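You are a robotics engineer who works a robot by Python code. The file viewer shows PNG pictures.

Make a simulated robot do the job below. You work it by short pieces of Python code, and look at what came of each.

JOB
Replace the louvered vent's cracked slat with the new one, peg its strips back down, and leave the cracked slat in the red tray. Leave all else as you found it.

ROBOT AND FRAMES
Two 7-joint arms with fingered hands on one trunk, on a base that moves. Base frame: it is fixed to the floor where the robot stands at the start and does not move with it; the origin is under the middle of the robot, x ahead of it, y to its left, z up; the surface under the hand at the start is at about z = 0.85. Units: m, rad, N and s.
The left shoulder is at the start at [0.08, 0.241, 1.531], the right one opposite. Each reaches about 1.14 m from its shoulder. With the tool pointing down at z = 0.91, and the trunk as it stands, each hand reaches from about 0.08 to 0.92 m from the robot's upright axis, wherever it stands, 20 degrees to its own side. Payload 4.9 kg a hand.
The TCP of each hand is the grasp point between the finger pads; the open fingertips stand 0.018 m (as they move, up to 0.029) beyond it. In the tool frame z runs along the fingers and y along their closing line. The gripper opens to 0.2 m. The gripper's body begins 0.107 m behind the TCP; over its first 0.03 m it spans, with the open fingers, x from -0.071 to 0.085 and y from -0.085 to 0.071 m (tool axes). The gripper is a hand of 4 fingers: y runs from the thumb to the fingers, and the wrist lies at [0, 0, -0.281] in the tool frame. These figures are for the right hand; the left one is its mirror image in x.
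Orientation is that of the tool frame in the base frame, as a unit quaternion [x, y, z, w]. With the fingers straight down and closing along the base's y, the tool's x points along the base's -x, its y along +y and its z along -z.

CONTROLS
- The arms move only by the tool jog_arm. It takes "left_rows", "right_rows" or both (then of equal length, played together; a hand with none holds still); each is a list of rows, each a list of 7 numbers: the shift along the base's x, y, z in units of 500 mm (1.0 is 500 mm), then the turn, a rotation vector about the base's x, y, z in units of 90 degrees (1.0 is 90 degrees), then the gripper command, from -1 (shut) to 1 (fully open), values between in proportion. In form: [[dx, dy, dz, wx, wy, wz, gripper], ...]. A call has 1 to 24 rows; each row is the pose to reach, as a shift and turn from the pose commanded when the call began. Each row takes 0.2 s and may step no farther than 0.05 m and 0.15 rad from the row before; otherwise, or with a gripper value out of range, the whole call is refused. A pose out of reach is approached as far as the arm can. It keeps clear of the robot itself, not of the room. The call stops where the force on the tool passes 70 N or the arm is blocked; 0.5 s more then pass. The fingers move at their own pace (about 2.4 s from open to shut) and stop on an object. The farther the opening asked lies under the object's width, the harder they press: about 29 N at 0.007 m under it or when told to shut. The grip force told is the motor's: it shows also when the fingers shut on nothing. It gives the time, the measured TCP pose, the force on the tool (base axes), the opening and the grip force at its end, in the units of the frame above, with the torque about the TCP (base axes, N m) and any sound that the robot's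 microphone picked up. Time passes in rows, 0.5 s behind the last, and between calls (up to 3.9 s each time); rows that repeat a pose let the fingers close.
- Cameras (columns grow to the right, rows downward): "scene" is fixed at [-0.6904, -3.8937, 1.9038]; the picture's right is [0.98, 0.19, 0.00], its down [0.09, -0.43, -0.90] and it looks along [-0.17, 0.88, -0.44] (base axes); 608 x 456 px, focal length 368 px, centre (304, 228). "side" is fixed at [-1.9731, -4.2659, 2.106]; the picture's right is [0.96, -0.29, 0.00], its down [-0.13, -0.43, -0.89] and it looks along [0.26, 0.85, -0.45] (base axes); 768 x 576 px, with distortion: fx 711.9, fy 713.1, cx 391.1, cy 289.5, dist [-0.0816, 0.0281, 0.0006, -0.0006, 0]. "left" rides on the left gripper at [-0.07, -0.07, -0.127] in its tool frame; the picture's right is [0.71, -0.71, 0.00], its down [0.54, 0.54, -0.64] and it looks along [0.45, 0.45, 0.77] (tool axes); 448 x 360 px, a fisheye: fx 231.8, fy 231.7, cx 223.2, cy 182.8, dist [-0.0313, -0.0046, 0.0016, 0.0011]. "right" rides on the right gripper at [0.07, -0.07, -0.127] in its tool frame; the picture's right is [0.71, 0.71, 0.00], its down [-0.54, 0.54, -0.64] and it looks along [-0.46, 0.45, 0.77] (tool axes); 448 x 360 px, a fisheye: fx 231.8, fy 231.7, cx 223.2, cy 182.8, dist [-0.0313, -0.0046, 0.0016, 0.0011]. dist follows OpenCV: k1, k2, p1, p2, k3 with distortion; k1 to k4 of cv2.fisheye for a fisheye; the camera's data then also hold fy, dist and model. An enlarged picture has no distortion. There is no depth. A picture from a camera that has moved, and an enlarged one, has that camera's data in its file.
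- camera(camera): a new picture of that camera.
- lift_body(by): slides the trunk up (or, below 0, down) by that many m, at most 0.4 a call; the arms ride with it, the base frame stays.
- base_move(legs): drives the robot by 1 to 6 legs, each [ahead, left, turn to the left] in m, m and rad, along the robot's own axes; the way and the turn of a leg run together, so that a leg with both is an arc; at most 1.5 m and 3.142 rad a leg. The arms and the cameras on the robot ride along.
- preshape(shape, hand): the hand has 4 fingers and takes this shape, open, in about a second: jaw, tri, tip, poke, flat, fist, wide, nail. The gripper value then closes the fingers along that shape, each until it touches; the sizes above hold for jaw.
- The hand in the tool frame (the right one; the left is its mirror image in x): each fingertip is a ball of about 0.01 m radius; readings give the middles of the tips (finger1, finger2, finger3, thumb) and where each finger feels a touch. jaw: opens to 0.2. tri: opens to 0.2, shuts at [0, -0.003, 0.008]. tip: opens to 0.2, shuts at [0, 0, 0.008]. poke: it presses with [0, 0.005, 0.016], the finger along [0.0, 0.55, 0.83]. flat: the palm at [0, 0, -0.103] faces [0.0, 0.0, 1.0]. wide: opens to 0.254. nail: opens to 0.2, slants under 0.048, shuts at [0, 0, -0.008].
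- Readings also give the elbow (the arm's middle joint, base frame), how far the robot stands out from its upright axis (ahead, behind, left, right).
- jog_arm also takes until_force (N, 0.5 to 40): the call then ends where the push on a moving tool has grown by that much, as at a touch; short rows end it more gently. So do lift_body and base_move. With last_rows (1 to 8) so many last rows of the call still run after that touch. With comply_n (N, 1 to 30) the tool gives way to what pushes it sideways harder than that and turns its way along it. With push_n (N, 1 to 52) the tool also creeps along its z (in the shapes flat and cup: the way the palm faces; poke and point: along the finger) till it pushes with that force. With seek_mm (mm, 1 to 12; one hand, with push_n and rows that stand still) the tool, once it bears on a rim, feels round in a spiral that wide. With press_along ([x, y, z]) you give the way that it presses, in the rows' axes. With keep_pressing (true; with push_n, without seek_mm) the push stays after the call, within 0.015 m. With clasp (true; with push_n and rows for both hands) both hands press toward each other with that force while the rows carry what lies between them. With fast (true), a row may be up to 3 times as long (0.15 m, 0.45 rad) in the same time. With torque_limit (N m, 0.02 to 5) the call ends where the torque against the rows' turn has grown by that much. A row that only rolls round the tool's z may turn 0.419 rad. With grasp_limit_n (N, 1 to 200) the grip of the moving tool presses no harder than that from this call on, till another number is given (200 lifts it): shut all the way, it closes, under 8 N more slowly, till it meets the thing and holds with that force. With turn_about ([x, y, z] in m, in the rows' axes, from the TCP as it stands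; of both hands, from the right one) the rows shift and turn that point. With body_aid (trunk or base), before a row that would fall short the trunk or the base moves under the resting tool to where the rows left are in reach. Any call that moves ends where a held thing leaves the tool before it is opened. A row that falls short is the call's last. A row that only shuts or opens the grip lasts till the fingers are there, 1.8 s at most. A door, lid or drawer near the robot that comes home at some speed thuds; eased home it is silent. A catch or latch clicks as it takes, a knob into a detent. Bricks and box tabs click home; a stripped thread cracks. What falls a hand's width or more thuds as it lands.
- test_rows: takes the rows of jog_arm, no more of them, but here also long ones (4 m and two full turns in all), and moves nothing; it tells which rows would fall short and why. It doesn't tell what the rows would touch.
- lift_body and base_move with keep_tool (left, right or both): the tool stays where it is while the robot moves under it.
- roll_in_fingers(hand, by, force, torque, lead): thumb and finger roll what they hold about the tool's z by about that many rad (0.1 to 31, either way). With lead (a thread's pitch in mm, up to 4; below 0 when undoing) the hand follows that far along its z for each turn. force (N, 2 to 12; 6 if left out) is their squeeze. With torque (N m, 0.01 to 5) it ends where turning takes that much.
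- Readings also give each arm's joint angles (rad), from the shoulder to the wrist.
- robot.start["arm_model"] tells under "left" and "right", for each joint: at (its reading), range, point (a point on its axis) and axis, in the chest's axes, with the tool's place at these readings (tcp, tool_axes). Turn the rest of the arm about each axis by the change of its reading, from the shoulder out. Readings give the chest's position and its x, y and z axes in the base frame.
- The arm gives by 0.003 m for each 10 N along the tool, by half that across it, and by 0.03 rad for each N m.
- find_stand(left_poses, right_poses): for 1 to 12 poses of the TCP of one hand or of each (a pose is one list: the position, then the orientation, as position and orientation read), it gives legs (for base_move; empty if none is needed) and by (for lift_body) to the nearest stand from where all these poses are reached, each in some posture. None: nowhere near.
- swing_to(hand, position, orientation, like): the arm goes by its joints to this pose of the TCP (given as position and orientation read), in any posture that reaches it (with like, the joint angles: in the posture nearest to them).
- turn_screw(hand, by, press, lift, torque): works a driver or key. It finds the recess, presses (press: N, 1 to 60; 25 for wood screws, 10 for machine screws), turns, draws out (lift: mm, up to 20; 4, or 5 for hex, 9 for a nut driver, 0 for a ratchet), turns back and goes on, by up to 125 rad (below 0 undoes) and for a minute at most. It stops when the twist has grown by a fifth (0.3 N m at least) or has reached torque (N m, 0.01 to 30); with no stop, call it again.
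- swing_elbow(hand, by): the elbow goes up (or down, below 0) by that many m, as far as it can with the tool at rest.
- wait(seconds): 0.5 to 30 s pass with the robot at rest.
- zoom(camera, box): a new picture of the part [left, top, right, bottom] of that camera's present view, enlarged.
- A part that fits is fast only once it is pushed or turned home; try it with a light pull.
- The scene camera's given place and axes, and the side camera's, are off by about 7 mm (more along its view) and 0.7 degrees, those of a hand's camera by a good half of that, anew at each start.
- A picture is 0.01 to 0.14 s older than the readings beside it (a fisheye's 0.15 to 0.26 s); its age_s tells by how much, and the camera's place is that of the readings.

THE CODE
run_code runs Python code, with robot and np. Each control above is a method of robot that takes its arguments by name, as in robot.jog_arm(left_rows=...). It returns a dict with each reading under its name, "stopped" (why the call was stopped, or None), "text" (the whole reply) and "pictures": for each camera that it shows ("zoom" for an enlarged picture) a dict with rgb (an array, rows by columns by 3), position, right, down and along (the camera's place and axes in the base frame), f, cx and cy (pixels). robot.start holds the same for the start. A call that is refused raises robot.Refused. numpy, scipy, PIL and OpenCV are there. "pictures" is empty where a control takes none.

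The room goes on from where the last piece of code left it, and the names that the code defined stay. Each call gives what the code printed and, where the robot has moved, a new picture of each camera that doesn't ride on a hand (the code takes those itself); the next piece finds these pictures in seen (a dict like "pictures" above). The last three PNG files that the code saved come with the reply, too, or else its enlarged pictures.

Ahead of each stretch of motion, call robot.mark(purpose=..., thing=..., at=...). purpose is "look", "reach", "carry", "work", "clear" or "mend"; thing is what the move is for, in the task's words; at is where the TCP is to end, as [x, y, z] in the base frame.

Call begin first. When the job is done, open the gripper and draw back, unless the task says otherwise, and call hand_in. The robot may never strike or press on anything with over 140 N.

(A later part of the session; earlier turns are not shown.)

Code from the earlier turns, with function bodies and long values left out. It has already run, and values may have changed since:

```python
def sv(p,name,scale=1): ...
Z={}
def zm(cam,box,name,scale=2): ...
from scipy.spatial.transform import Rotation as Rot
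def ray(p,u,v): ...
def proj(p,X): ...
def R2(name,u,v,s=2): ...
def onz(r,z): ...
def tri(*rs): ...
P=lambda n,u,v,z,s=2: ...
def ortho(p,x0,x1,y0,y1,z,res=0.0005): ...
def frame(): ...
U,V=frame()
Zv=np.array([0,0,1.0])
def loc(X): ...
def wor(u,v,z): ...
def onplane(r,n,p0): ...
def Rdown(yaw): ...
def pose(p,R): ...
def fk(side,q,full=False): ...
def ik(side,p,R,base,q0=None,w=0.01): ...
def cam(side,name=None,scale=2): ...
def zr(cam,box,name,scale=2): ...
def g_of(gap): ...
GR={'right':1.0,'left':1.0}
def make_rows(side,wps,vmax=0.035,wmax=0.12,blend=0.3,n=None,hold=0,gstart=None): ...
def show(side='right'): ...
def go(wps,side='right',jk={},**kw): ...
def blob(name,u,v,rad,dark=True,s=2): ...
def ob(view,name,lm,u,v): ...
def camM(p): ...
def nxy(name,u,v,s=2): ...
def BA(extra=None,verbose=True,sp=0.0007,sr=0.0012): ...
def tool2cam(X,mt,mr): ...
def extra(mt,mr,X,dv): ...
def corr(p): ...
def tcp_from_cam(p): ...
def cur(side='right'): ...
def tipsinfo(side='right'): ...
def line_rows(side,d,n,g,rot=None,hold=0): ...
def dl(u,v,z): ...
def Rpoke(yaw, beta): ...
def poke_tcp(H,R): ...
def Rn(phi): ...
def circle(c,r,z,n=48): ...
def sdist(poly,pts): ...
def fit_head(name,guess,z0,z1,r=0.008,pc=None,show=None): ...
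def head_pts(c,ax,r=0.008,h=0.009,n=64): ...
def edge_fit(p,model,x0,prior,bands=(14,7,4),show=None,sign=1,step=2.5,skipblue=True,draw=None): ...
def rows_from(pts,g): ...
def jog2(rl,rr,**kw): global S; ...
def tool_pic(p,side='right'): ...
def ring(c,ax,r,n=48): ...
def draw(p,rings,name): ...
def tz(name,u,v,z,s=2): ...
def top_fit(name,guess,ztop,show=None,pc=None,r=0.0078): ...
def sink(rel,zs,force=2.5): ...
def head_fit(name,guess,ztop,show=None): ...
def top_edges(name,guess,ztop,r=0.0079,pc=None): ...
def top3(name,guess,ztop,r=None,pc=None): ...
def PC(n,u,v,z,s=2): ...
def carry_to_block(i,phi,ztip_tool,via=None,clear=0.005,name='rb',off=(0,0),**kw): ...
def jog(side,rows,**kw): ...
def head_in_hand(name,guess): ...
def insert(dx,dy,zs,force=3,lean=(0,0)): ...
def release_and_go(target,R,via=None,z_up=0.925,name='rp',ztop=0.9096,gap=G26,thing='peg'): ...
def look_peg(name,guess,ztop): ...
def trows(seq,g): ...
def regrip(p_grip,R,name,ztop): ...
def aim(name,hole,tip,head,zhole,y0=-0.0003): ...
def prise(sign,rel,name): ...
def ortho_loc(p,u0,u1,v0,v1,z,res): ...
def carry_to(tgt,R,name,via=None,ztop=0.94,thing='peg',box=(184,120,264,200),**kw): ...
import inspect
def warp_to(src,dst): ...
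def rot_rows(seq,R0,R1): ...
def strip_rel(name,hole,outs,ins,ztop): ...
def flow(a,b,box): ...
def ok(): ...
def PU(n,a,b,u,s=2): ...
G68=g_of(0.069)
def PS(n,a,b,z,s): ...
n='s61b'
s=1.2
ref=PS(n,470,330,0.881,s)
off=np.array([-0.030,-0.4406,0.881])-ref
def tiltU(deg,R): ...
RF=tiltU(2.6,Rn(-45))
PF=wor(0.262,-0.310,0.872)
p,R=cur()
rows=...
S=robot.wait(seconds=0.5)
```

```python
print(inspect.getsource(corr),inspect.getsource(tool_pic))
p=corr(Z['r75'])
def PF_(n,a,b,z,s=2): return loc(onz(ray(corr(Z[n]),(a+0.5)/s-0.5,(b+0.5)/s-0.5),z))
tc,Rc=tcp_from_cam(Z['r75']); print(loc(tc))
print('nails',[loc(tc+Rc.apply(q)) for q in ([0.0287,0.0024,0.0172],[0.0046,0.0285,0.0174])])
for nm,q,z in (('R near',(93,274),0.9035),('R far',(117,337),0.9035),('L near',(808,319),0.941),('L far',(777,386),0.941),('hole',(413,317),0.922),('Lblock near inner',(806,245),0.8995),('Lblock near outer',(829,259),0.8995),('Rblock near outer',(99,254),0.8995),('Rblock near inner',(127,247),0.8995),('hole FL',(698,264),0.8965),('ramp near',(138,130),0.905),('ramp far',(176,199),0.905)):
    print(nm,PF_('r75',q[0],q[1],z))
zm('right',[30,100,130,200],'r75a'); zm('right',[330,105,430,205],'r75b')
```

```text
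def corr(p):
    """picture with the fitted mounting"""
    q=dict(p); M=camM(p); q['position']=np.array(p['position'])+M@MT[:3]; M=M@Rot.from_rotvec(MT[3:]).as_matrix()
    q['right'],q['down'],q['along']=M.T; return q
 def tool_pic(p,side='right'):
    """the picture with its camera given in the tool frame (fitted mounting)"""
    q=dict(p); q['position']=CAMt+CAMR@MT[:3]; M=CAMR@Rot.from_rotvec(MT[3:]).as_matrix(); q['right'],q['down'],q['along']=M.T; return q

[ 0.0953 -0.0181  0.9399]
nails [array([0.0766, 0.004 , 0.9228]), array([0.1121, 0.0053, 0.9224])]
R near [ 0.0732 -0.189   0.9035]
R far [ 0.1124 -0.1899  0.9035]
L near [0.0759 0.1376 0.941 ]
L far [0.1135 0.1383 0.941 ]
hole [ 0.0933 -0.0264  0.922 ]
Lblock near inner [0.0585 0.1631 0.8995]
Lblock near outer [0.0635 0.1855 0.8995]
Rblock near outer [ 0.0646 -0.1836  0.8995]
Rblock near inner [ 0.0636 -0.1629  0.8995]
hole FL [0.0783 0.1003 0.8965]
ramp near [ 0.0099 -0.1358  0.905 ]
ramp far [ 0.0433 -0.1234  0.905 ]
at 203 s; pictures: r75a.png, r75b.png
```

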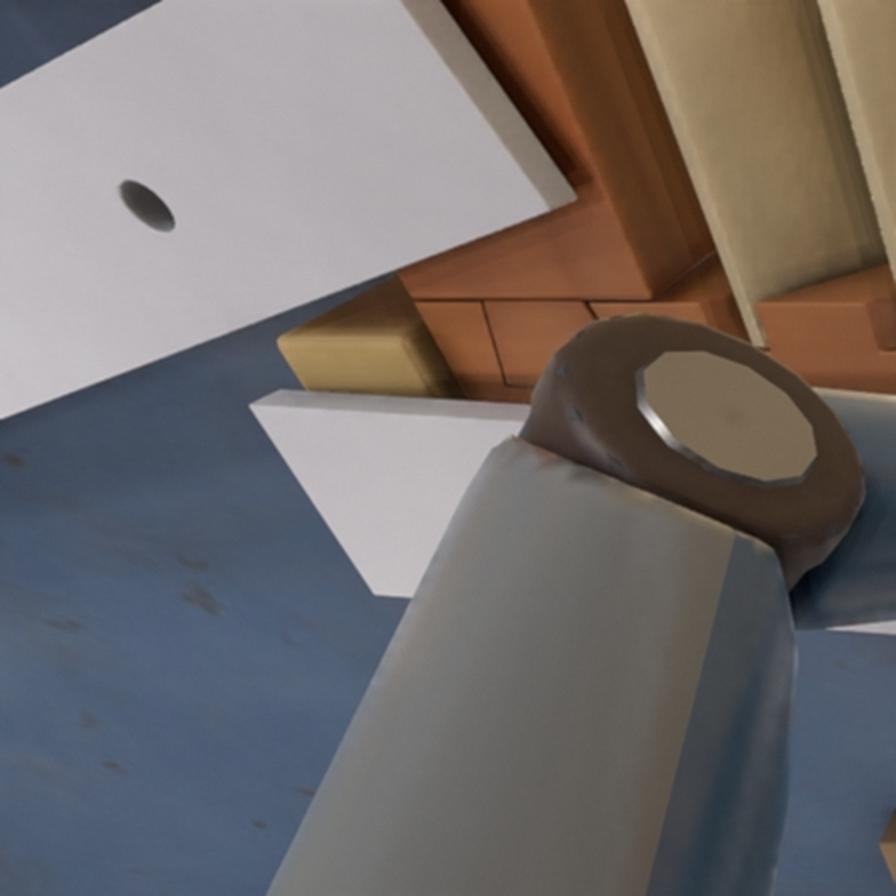

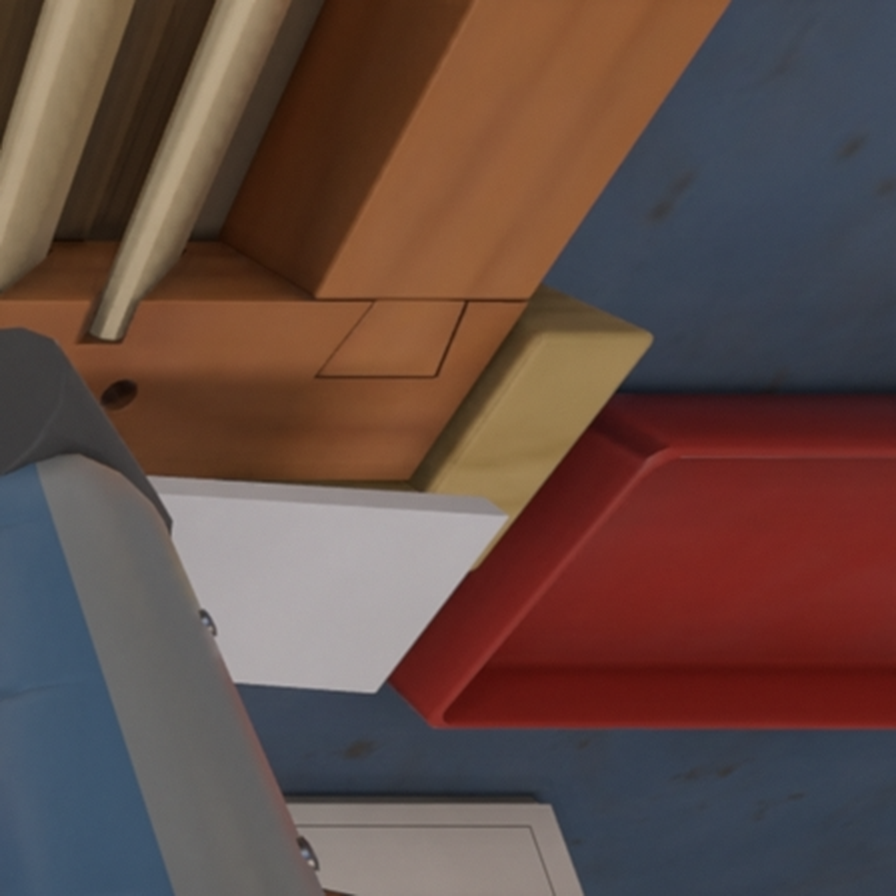

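```python
robot.mark(purpose='mend',thing='far strip',at=list(cur()[0]+dl(0.003,0.013,-0.021)))
pts=[dl(0.0005,0.002,-0.002),dl(0.0015,0.006,-0.007),dl(0.0025,0.011,-0.013),dl(0.003,0.013,-0.018),dl(0.003,0.013,-0.021)]
jog('right',rows_from(pts,-1.0),until_force=2.5); tipsinfo()
cam('right','r76'); zm('side',[566,114,610,147],'s76',1.5)
```

```text
t 204.7 | stop stopped in row 5 (right hand): the force on the tool changed by as much as was asked; the commanded pose now lies on the row's line, as far along as the tool got | cmd [ 0.0979 -0.0033  0.9191] read [ 0.0984 -0.0026  0.9207] avg [ 0.0975 -0.0022  0.9208] zax [-0.002  0.001] yaw -45.05 F [ 1.  -0.   0.2] gap 0.0531 gf 6.1
  tips [[0.0312, -0.0016, 0.0071], [-0.0016, 0.0307, 0.0065], [-0.0276, -0.0001, 0.0045], [-0.0001, -0.0325, 0.0063]] {'right_touch': [[0.0293, 0.0028, 0.0175], [0.0041, 0.0289, 0.0159], [-0.0253, -0.0049, 0.0165], None]}
at 205 s; pictures: scene, side, r76.png, s76.png
```

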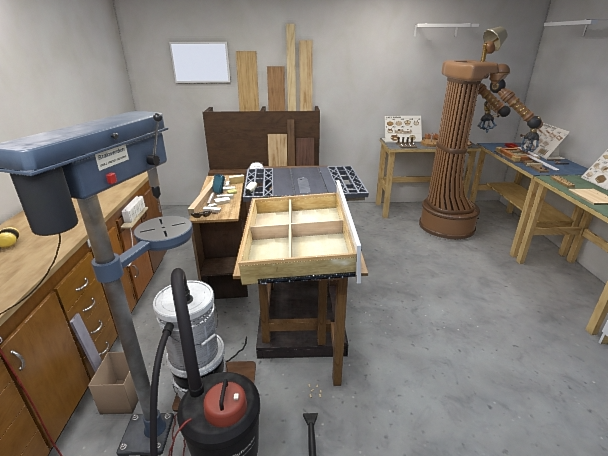

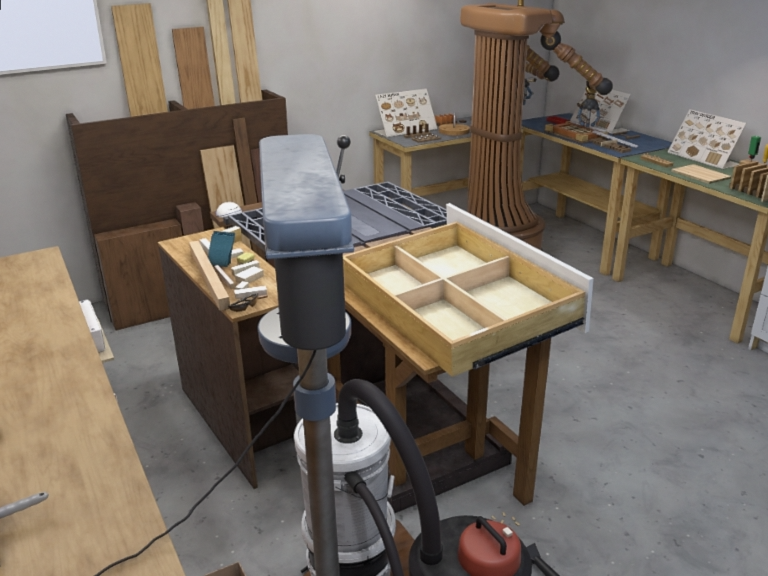

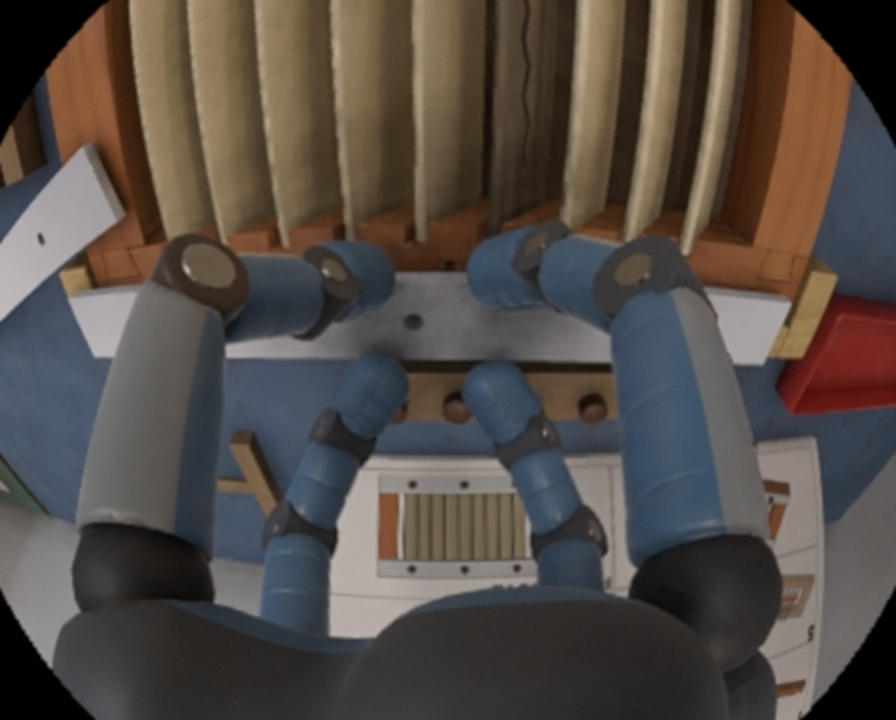

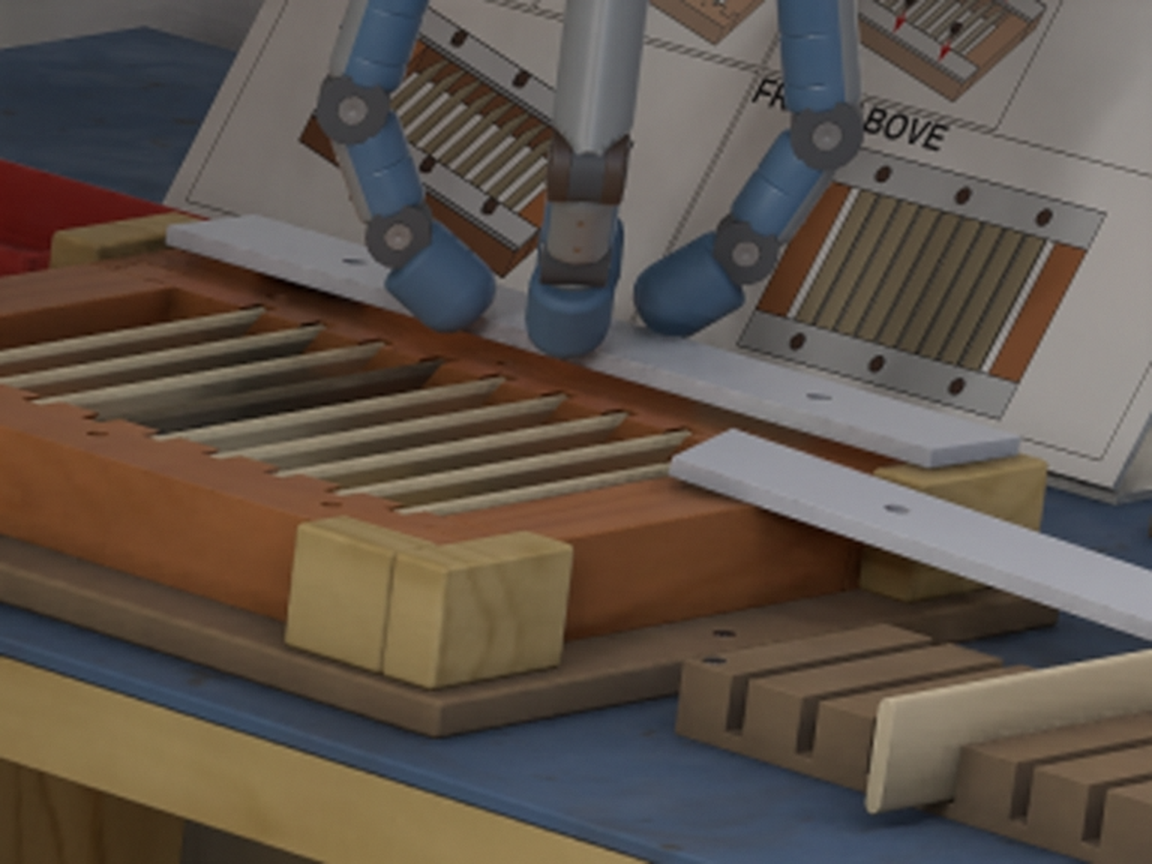

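```python
robot.mark(purpose='clear',thing='far strip',at=list(cur()[0]+Zv*0.03))
jog('right',rows_from([Zv*-0.0005,Zv*0.001,Zv*0.006],G68))
SL=wor(0.018,0.0195,0.892)
robot.mark(purpose='reach',thing='cracked slat',at=list(SL))
p,R=cur()
rows=make_rows('right',[(p+Zv*0.02,R,G68),(wor(0.018,0.0195,0.955),Rn(-90),G68)],vmax=0.036,wmax=0.14)
print(len(rows),robot.test_rows(right_rows=rows)['text'][:60])
jog('right',rows)
S=robot.preshape(shape='nail',hand='right'); GR['right']=1.0
cam('right','r77'); zm('side',[566,114,610,147],'s77',1.5)
print(S['left_position'],S['left_orientation'],S['left_joint angles'],loc(S['left_elbow']),loc(S['right_elbow']))
```

```text
t 206.2 | stop None | cmd [ 0.0975 -0.0022  0.9268] read [ 0.0995 -0.0042  0.9276] avg [ 0.099  -0.0038  0.9276] zax [-0.003  0.004] yaw -45.05 F [0.8 0.3 0.8] gap 0.0689 gf 0.1
8 every row is in reach
right fingertips at the last pose, as 
t 208.3 | stop None | cmd [0.018  0.0195 0.955 ] read [0.0187 0.0182 0.9552] avg [0.0189 0.0187 0.9552] zax [0.002 0.002] yaw -0.03 F [-0.2  0.7  1.3] gap 0.0689 gf 0.0
[0.4756, 0.455, 1.0073] [-0.114, 0.979, -0.168, 0.018] [-0.834, 0.981, 1.995, 2.238, -0.852, -1.988, 0.021] [-0.16    0.1341  1.2677] [-0.1262 -0.3644  1.3013]
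at 209 s; pictures: scene, side, r77.png, s77.png
```

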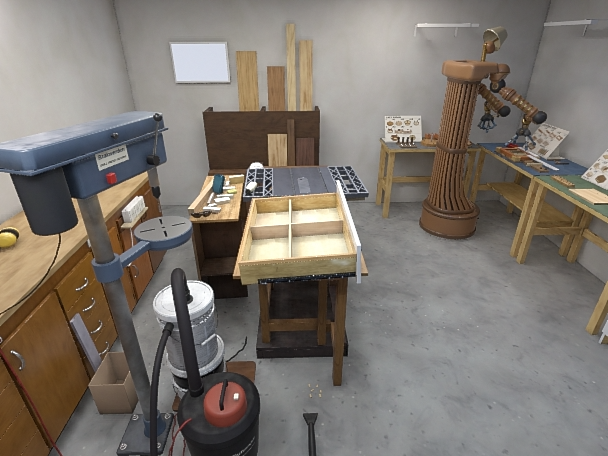

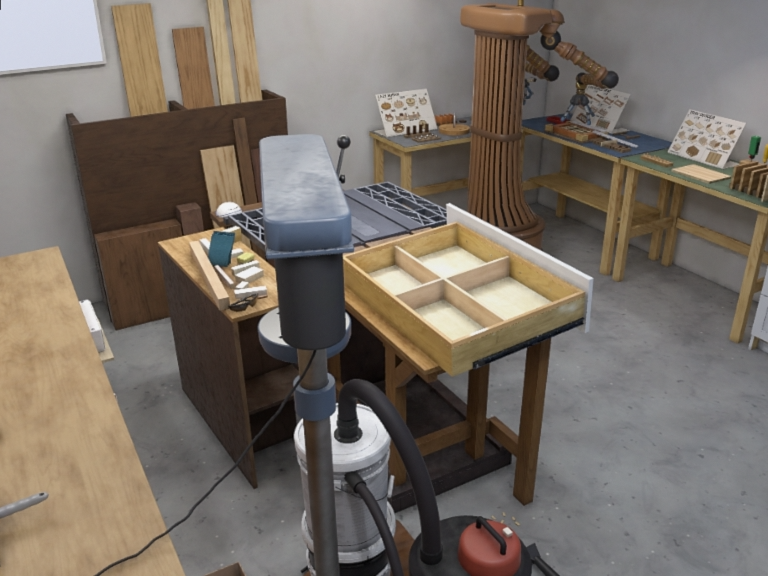

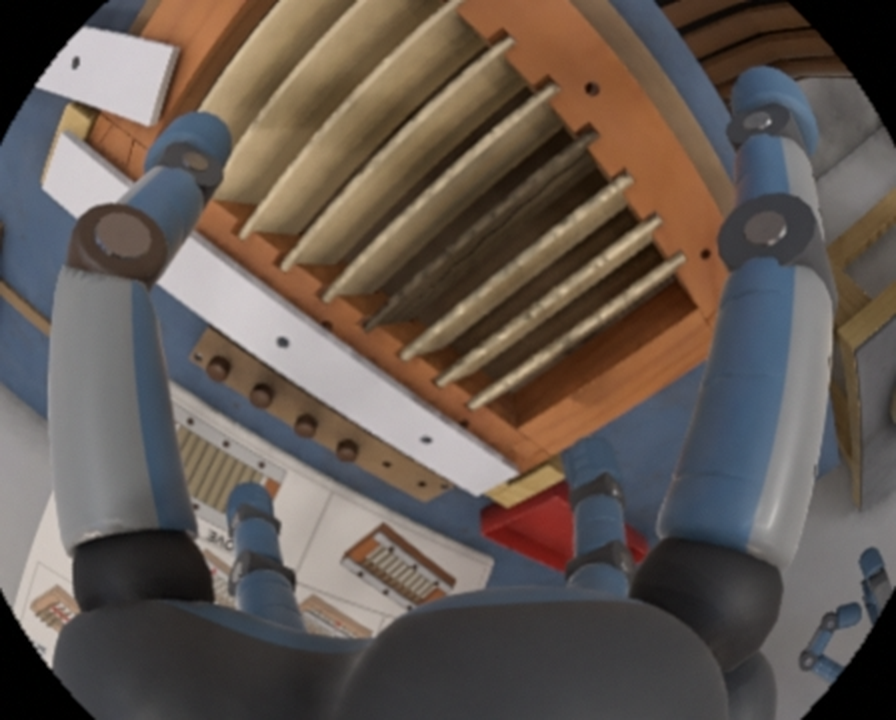

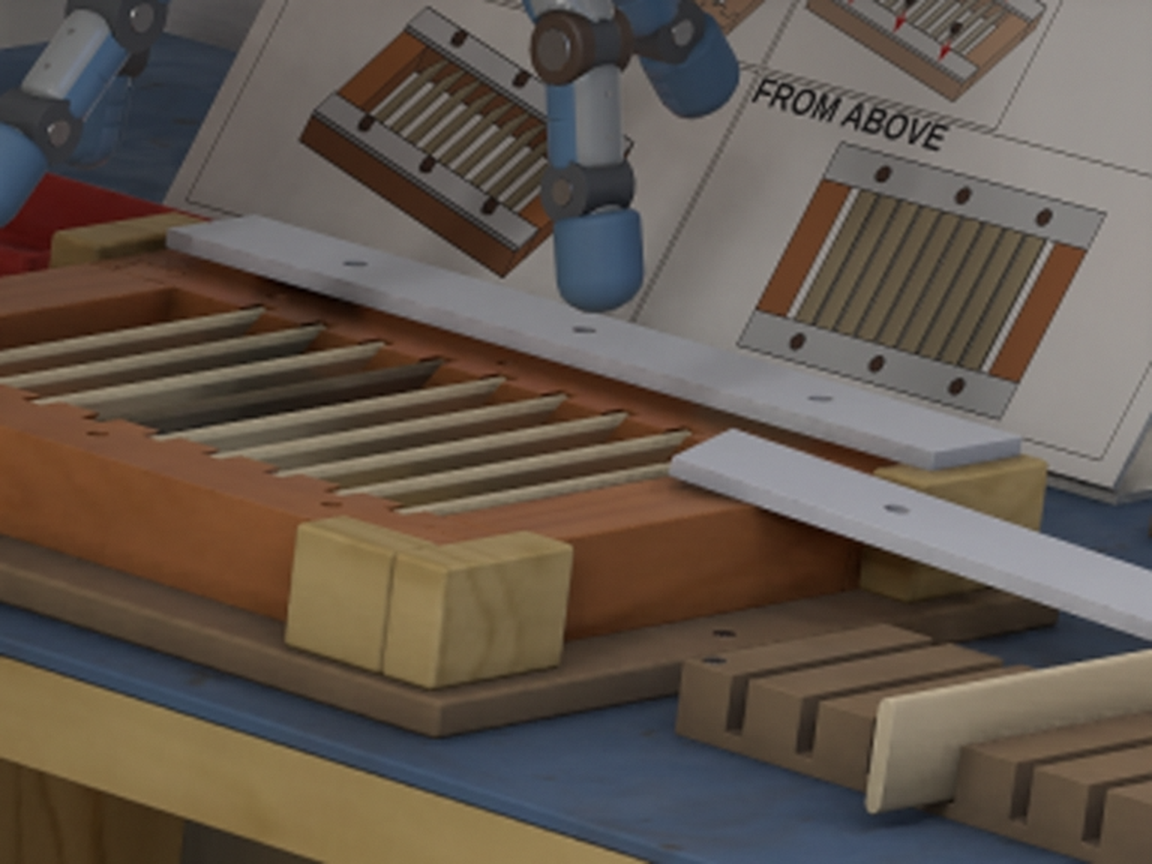

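```python
zm('right',[265,35,325,95],'r77a'); zm('right',[155,128,215,188],'r77b')
p,R=cur()
def trow(P,Rr,g=-1.0,side='right'):
    p,R=cur(side); return [float(x) for x in list((np.array(P)-p)/0.5)+list((Rr*R.inv()).as_rotvec()/(np.pi/2))+[g]]
for nm,w in dict(tray=[(wor(0.05,0.15,0.96),Rn(-50)),(wor(0.143,0.337,0.95),Rn(0)),(wor(0.143,0.337,0.89),Rn(0))],NL=[(wor(-0.0855,0.102,0.945),Rn(0))],tilt=[(wor(0.018,0.0,0.92),tiltU(25,Rn(-90)))],rack=[(wor(-0.01,-0.33,0.94),Rn(-90)),(wor(-0.01,-0.33,0.888),tiltU(-15,Rn(-90)))]).items():
    print(nm,robot.test_rows(right_rows=[trow(*x) for x in w])['text'][:400])
```

```text
tray every row is in reach
right fingertips at the last pose, as now bent (base frame): [[0.726, 0.542, 0.901], [0.864, 0.426, 0.881], [0.79, 0.261, 0.901], [0.651, 0.377, 0.882]]
NL right hand would fall short: row 1 (row 1: the arm would meet the other arm; short by 0.015 m and 0.175 rad; the last pose is in reach with the trunk moved by 0.05 m; with body_aid the robot looks for a place from which the rows are in reach)
right fingertips at the last pose, as now bent (base frame): [[0.556, 0.261, 0.956], [0.694, 0.145, 0.936], [0.62, -0.019, 0.956], [0.481, 0.096, 0.937]]
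tilt every row is in reach
right fingertips at the last pose, as now bent (base frame): [[0.573, 0.008, 0.93], [0.689, 0.145, 0.958], [0.853, 0.073, 0.93], [0.733, -0.049, 0.866]]
rack every row is in reach
right fingertips at the last pose, as now bent (base frame): [[0.618, -0.312, 0.898], [0.736, -0.182, 0.851], [0.899, -0.248, 0.899], [0.783, -0.388, 0.908]]
at 209 s; pictures: scene, side, r77a.png, r77b.png
```

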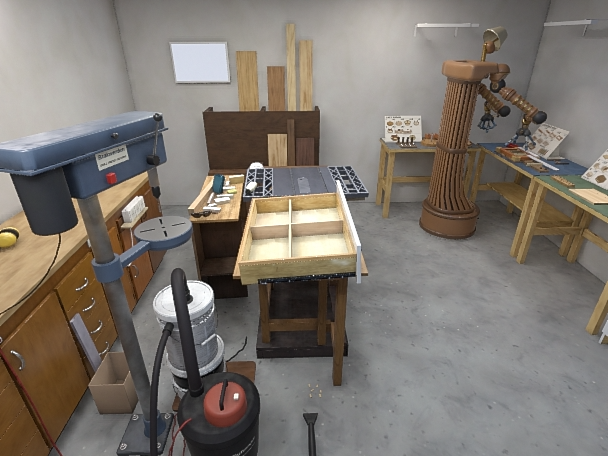

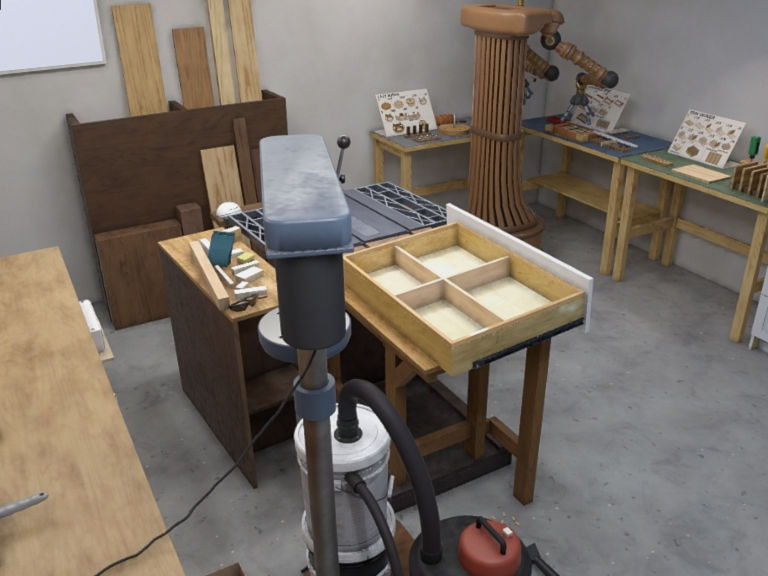

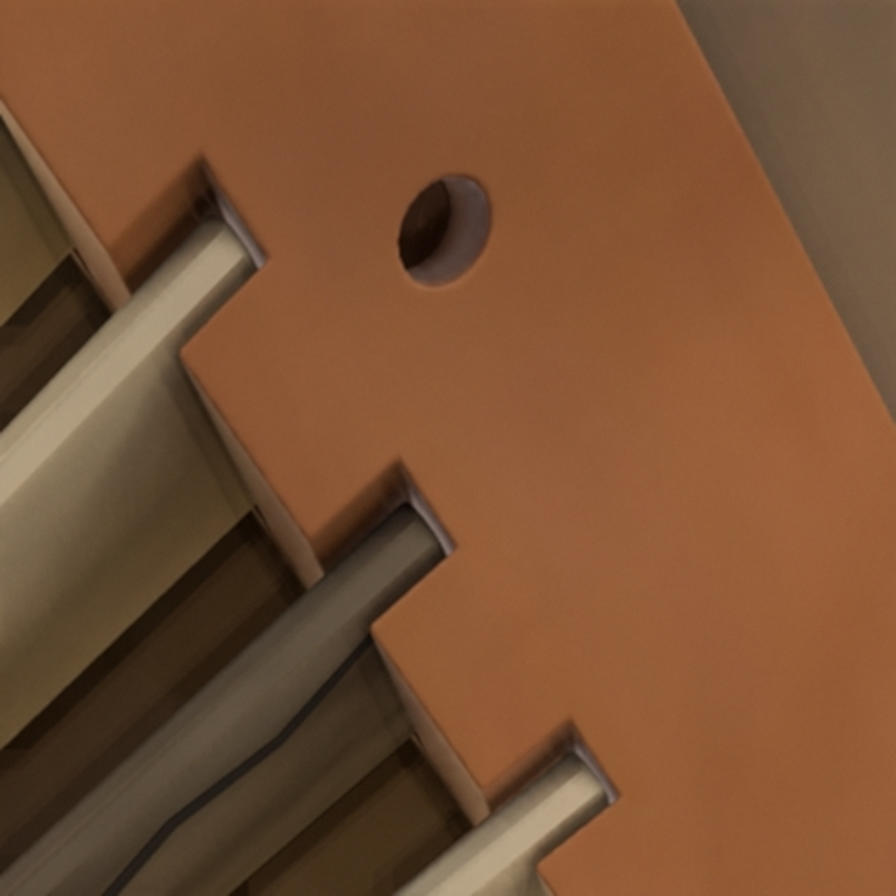

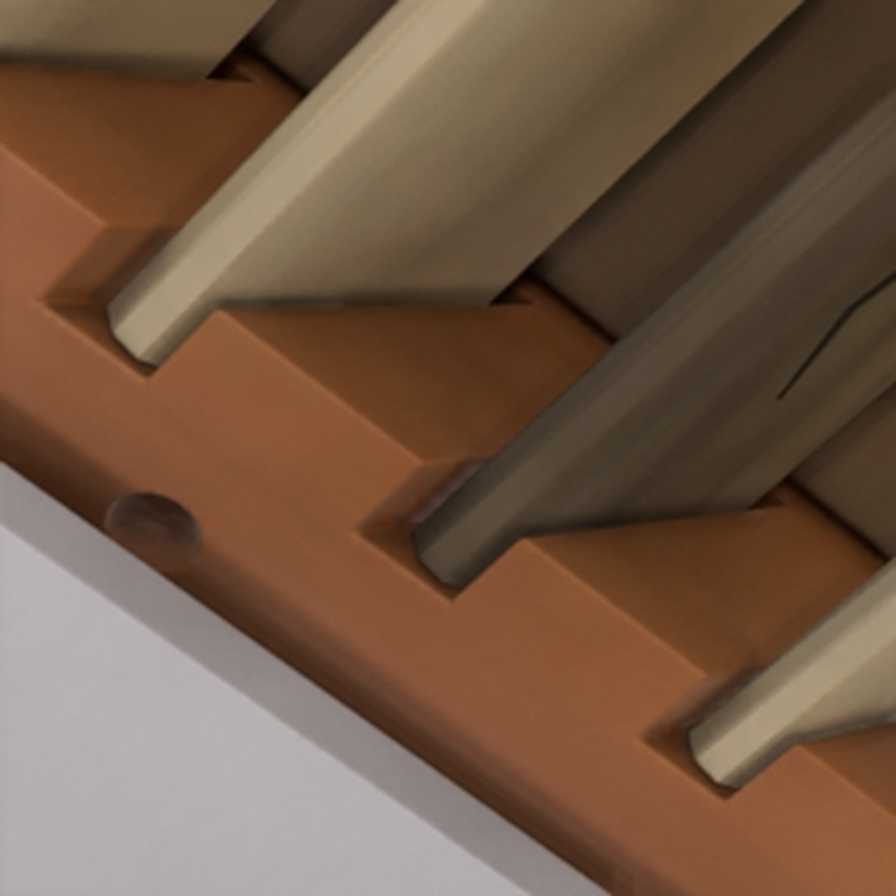

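```python
print('tc',loc(tcp_from_cam(Z['r77a'])[0]))
for nm,q in dict(bL=(401,459),bR=(455,548),fL=(308,541),fR=(371,628),hole=(446,230)).items(): print('near',nm,PC('r77a',*q,0.8965))
for nm,q in dict(bL=(357,535),bR=(455,600),fL=(421,461),fR=(524,540),hole=(153,524)).items(): print('far',nm,PC('r77b',*q,0.8965))
uf=PC('r77b',524,540,0.8965)[0]; ub=PC('r77b',455,600,0.8965)[0]
for nm,q in dict(wall_top=(524,540),wall_bot=(778,507),wall5_top=(220,311),wall5_bot=(528,305),slat5_bot=(492,303),slat6_bot=(750,508),lowwall=(480,461)).items(): print(nm,PU('r77b',*q,uf))
for nm,q in dict(a=(413,540),b=(417,558),c=(444,581),d=(460,586),a5=(107,309),b5=(112,332),c5=(138,358),d5=(156,364)).items(): print(nm,PU('r77b',*q,ub-0.0007))
print([k for k in Z if k.startswith('r')])
```

```text
tc [0.019  0.0192 0.9553]
near bL [-0.075   0.0124  0.8965]
near bR [-0.0747  0.0206  0.8965]
near fL [-0.0669  0.0121  0.8965]
near fR [-0.067   0.0208  0.8965]
near hole [-0.0849  0.0024  0.8965]
far bL [0.0703 0.0125 0.8965]
far bR [0.0699 0.0208 0.8965]
far fL [0.0623 0.0118 0.8965]
far fR [0.0624 0.0209 0.8965]
far hole [0.0796 0.002  0.8965]
wall_top [0.0624 0.0209 0.8965]
wall_bot [0.0624 0.0428 0.8702]
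wall5_top [ 0.0624 -0.0049  0.8964]
wall5_bot [0.0624 0.0173 0.8697]
slat5_bot [0.0624 0.0144 0.8729]
slat6_bot [0.0624 0.0401 0.8731]
lowwall [0.0624 0.0162 0.8917]
a [0.0692 0.0161 0.8946]
b [0.0692 0.0168 0.8961]
c [0.0692 0.0192 0.8964]
d [0.0692 0.0205 0.8957]
a5 [ 0.0692 -0.0098  0.8939]
b5 [ 0.0692 -0.0089  0.8958]
c5 [ 0.0692 -0.0066  0.8965]
d5 [ 0.0692 -0.0053  0.8958]
['r_a', 'r_b', 'r_c', 'r_d', 'r_e', 'r1_sheet', 'r1_block', 'r1_far', 'r1_farL', 'r2_a', 'r2_b', 'r2_c', 'r3_a', 'r4_a', 'r5_a', 'r5_b', 'r5_c', 'r5_d', 'r6_a', 'r7_a', 'r8_a', 'r9_a', 'r11', 'r13', 'r14', 'r15', 'r16', 'r17', 'r18', 'r19', 'r20', 'r21', 'r22', 'r23', 'r24', 'r25', 'r26', 'r27', 'r29', 'r31', 'r32', 'r33', 'r34', 'r35', 'r36', 'r38', 'r39', 'r40', 'r41', 'r42', 'r43', 'r44', 'r45', 'r47', 'r49', 'r50', 'r50b', 'r52', 'r53', 'r54', 'r55', 'r57', 'r59', 'r60', 'r61', 'r61z', 'r62z', 'r63z', 'r65z', 'r66a', 'r66z', 'r67z', 'r68z', 'r69', 'r70', 'r70a', 'r71', 'r72', 'r73a', 'r73', 'r74', 'r75', 'r75a', 'r75b', 'r76', 'r77', 'r77a', 'r77b']
at 209 s; pictures: none, as the robot has not moved
```

```python
G6=g_of(0.005)
tc=tcp_from_cam(Z['r77a'])[0]
d=wor(0.018,0.0186,0.905)-tc
fr=(0.0,0.02,0.06,0.12,0.2,0.3,0.42,0.55,0.68,0.8,0.9,0.97,1,1,1)
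jog('right',rows_from([d*f for f in fr],G6),grasp_limit_n=10); tipsinfo()
zm('right',[184,120,264,200],'r78'); zm('side',[574,122,594,137],'s78',1.5); zm('scene',[503,140,527,158],'c78',1.5)
```

```text
t 216.0 | stop None | cmd [0.0175 0.0185 0.9048] read [0.0174 0.0184 0.9052] avg [0.0167 0.0185 0.905 ] zax [0.    0.002] yaw -0.14 F [-0.1  0.  -0.5] gap 0.0054 gf 0.0
  tips [[0.1456, -0.0004, -0.0132], [0.0004, 0.0124, -0.0078], [-0.146, -0.0004, -0.0125], [-0.0001, -0.0125, -0.0076]] {'left_mean force': [-0.11, -0.18, 0.22], 'right_mean force': [0.11, 0.1, 0.1]}
at 216 s; pictures: scene, side, r78.png, s78.png, c78.png
```

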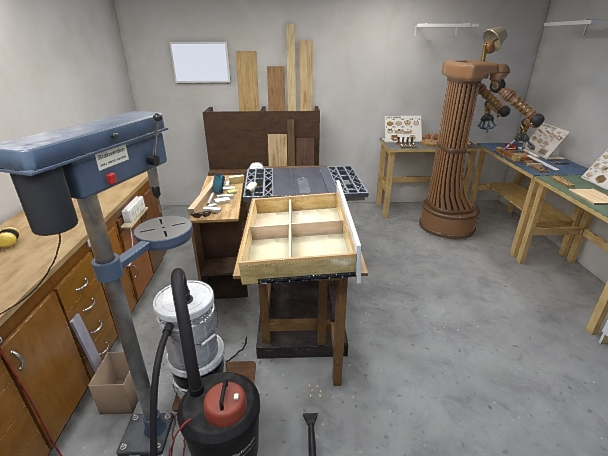

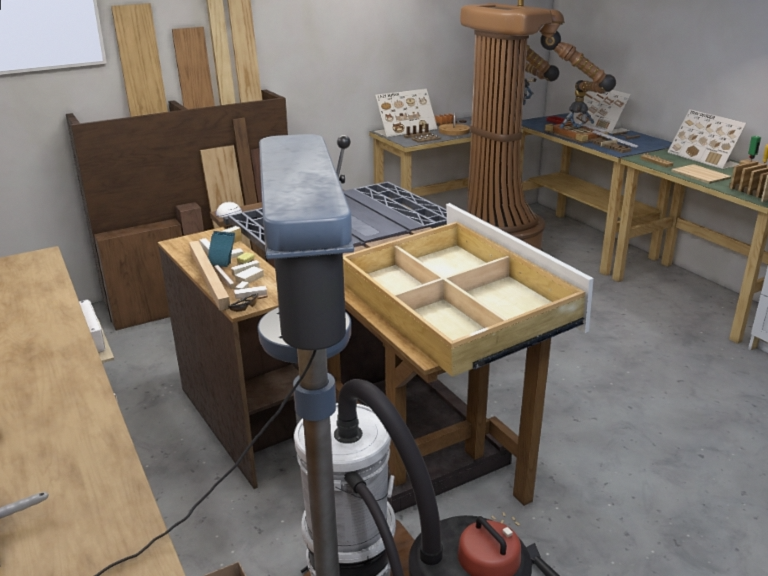

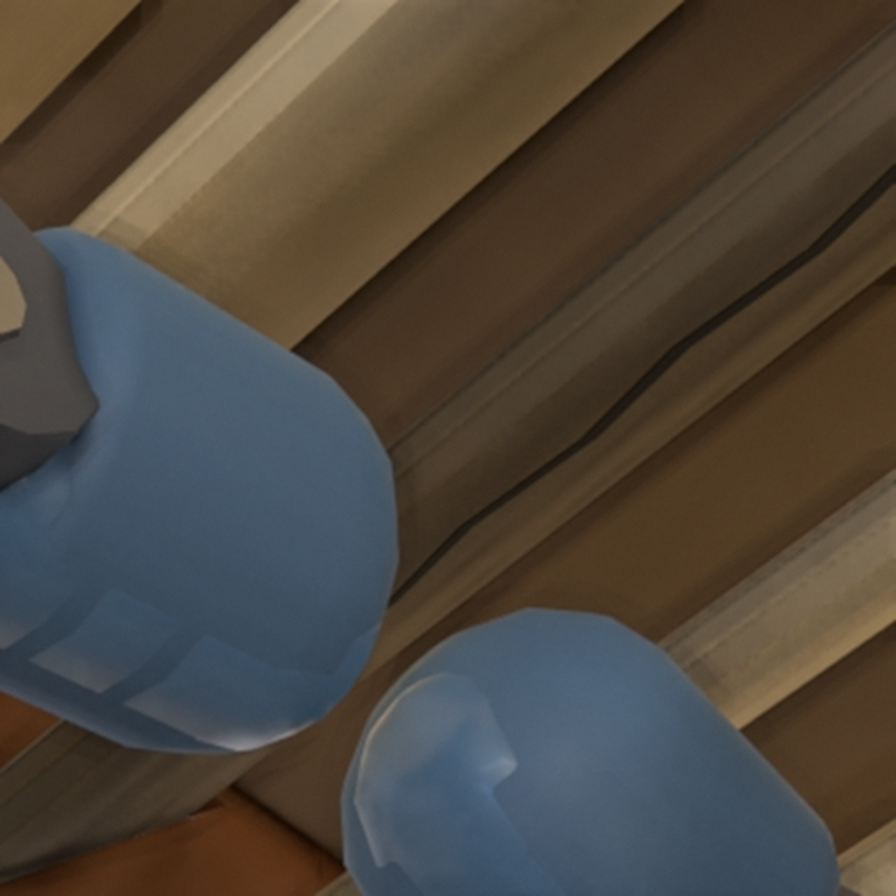

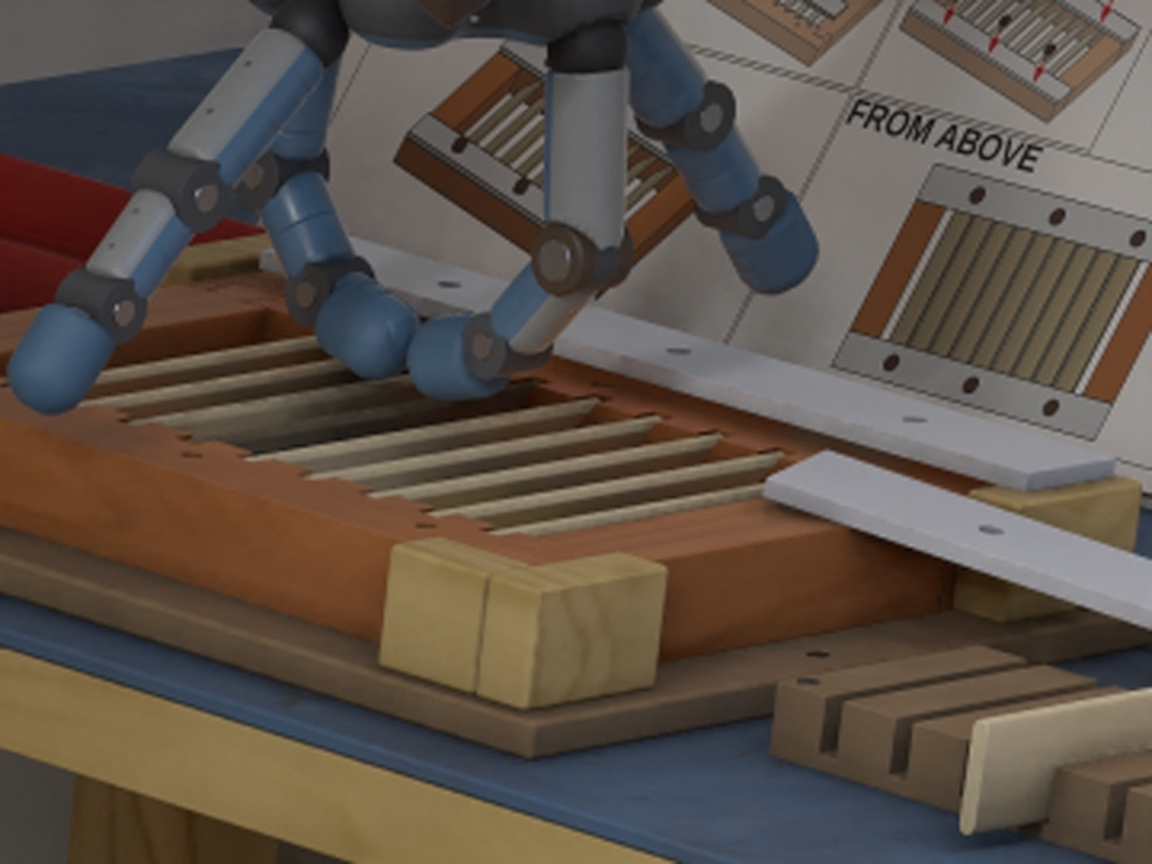

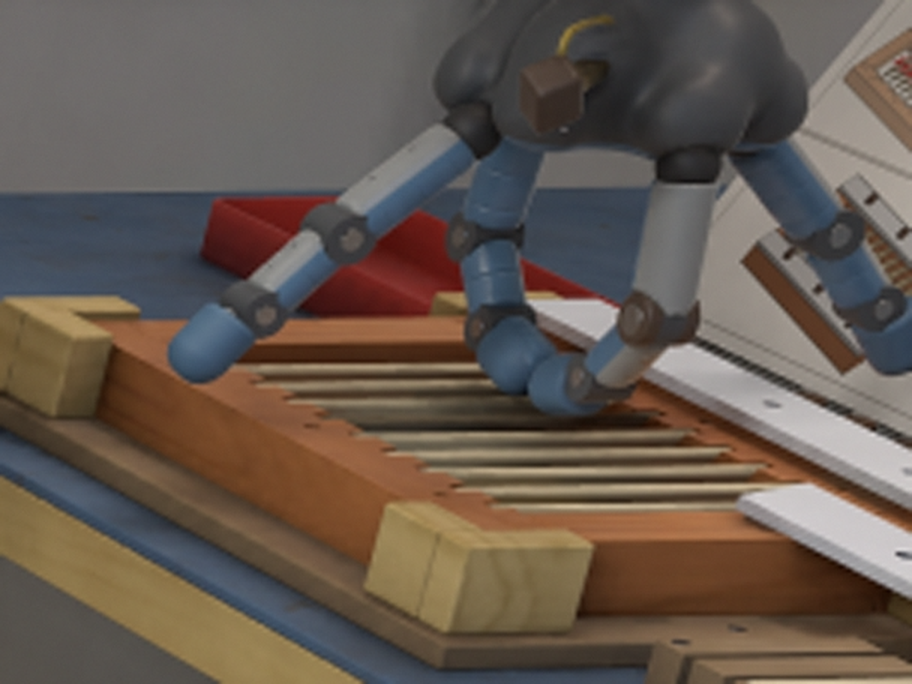

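```python
def edge_plane(name,a,b):
    pt=tool_pic(Z[name]); r=lambda q:ray(pt,(q[0]+0.5)/2-0.5,(q[1]+0.5)/2-0.5)
    o,d1=r(a); _,d2=r(b); n=np.cross(d1,d2); n/=np.linalg.norm(n); return o,n
for nm,name,a,b,c in (('thumb up','r78',(90,235),(330,378),(0,-0.0125,-0.0076)),('thumb low','r78',(0,692),(130,747),(0,-0.0125,-0.0076)),('f2 right','r78',(630,622),(825,828),(0,0.0124,-0.0078)),
                      ('f2 right','r68z',(520,555),(650,680),(0,0.0054,-0.01)),('f2 left','r68z',(350,738),(490,865),(0,0.0054,-0.01)),('thumb up','r68z',(250,360),(400,440),(0,-0.0072,-0.0088)),('thumb low','r68z',(140,615),(290,686),(0,-0.0072,-0.0088))):
    o,n=edge_plane(name,a,b); ax=np.cross(n,[1,0,0]); ax/=np.linalg.norm(ax)
    print(nm,name,'slope deg',round(np.degrees(np.arctan(abs(ax[2]/ax[1]))),1),'dist of the ball centre',round(abs((np.array(c)-o)@n),4))
tc=tcp_from_cam(Z['r78'])[0]; print(loc(tc))
for nm,q,z in (('A -v edge',(640,240),0.894),('A ridge',(700,275),0.8958),('Z -v edge',(190,112),0.894),('Z top band +v',(250,128),0.8957),('B -v edge',(780,556),0.894)): print(nm,PC('r78',*q,z)-loc(tc))
```

```text
thumb up r78 slope deg 16.9 dist of the ball centre 0.0138
thumb low r78 slope deg 17.0 dist of the ball centre 0.0111
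f2 right r78 slope deg 15.1 dist of the ball centre 0.0137
f2 right r68z slope deg 9.3 dist of the ball centre 0.0132
f2 left r68z slope deg 11.7 dist of the ball centre 0.0108
thumb up r68z slope deg 20.6 dist of the ball centre 0.0145
thumb low r68z slope deg 13.6 dist of the ball centre 0.0106
[0.016  0.0186 0.9047]
A -v edge [-0.0271 -0.0034 -0.0107]
A ridge [-0.0287  0.0002 -0.0089]
Z -v edge [-0.0139 -0.0288 -0.0107]
Z top band +v [-0.0164 -0.0261 -0.009 ]
B -v edge [-0.0175  0.0215 -0.0107]
at 216 s; pictures: none, as the robot has not moved
```

```python
r=jog('right',rows_from([Zv*-z for z in (0.004,0.007,0.009,0.011,0.013,0.015)],G6),until_force=5.0); tipsinfo()
zm('right',[184,120,264,200],'r79'); zm('side',[574,122,594,137],'s79',1.5)
```

```text
t 217.6 | stop None | cmd [0.017  0.0185 0.8899] read [0.0176 0.0192 0.8898] avg [0.0175 0.0188 0.8907] zax [0.002 0.002] yaw -0.14 F [-0.6 -0.5  2.7] gap 0.0051 gf 0.1
  tips [[0.1456, -0.0004, -0.0132], [0.0004, 0.0124, -0.0078], [-0.146, -0.0004, -0.0125], [-0.0001, -0.0125, -0.0076]] {'right_touch': [None, None, None, [0.0002, -0.025, -0.0022]]}
at 218 s; pictures: scene, side, r79.png, s79.png
```

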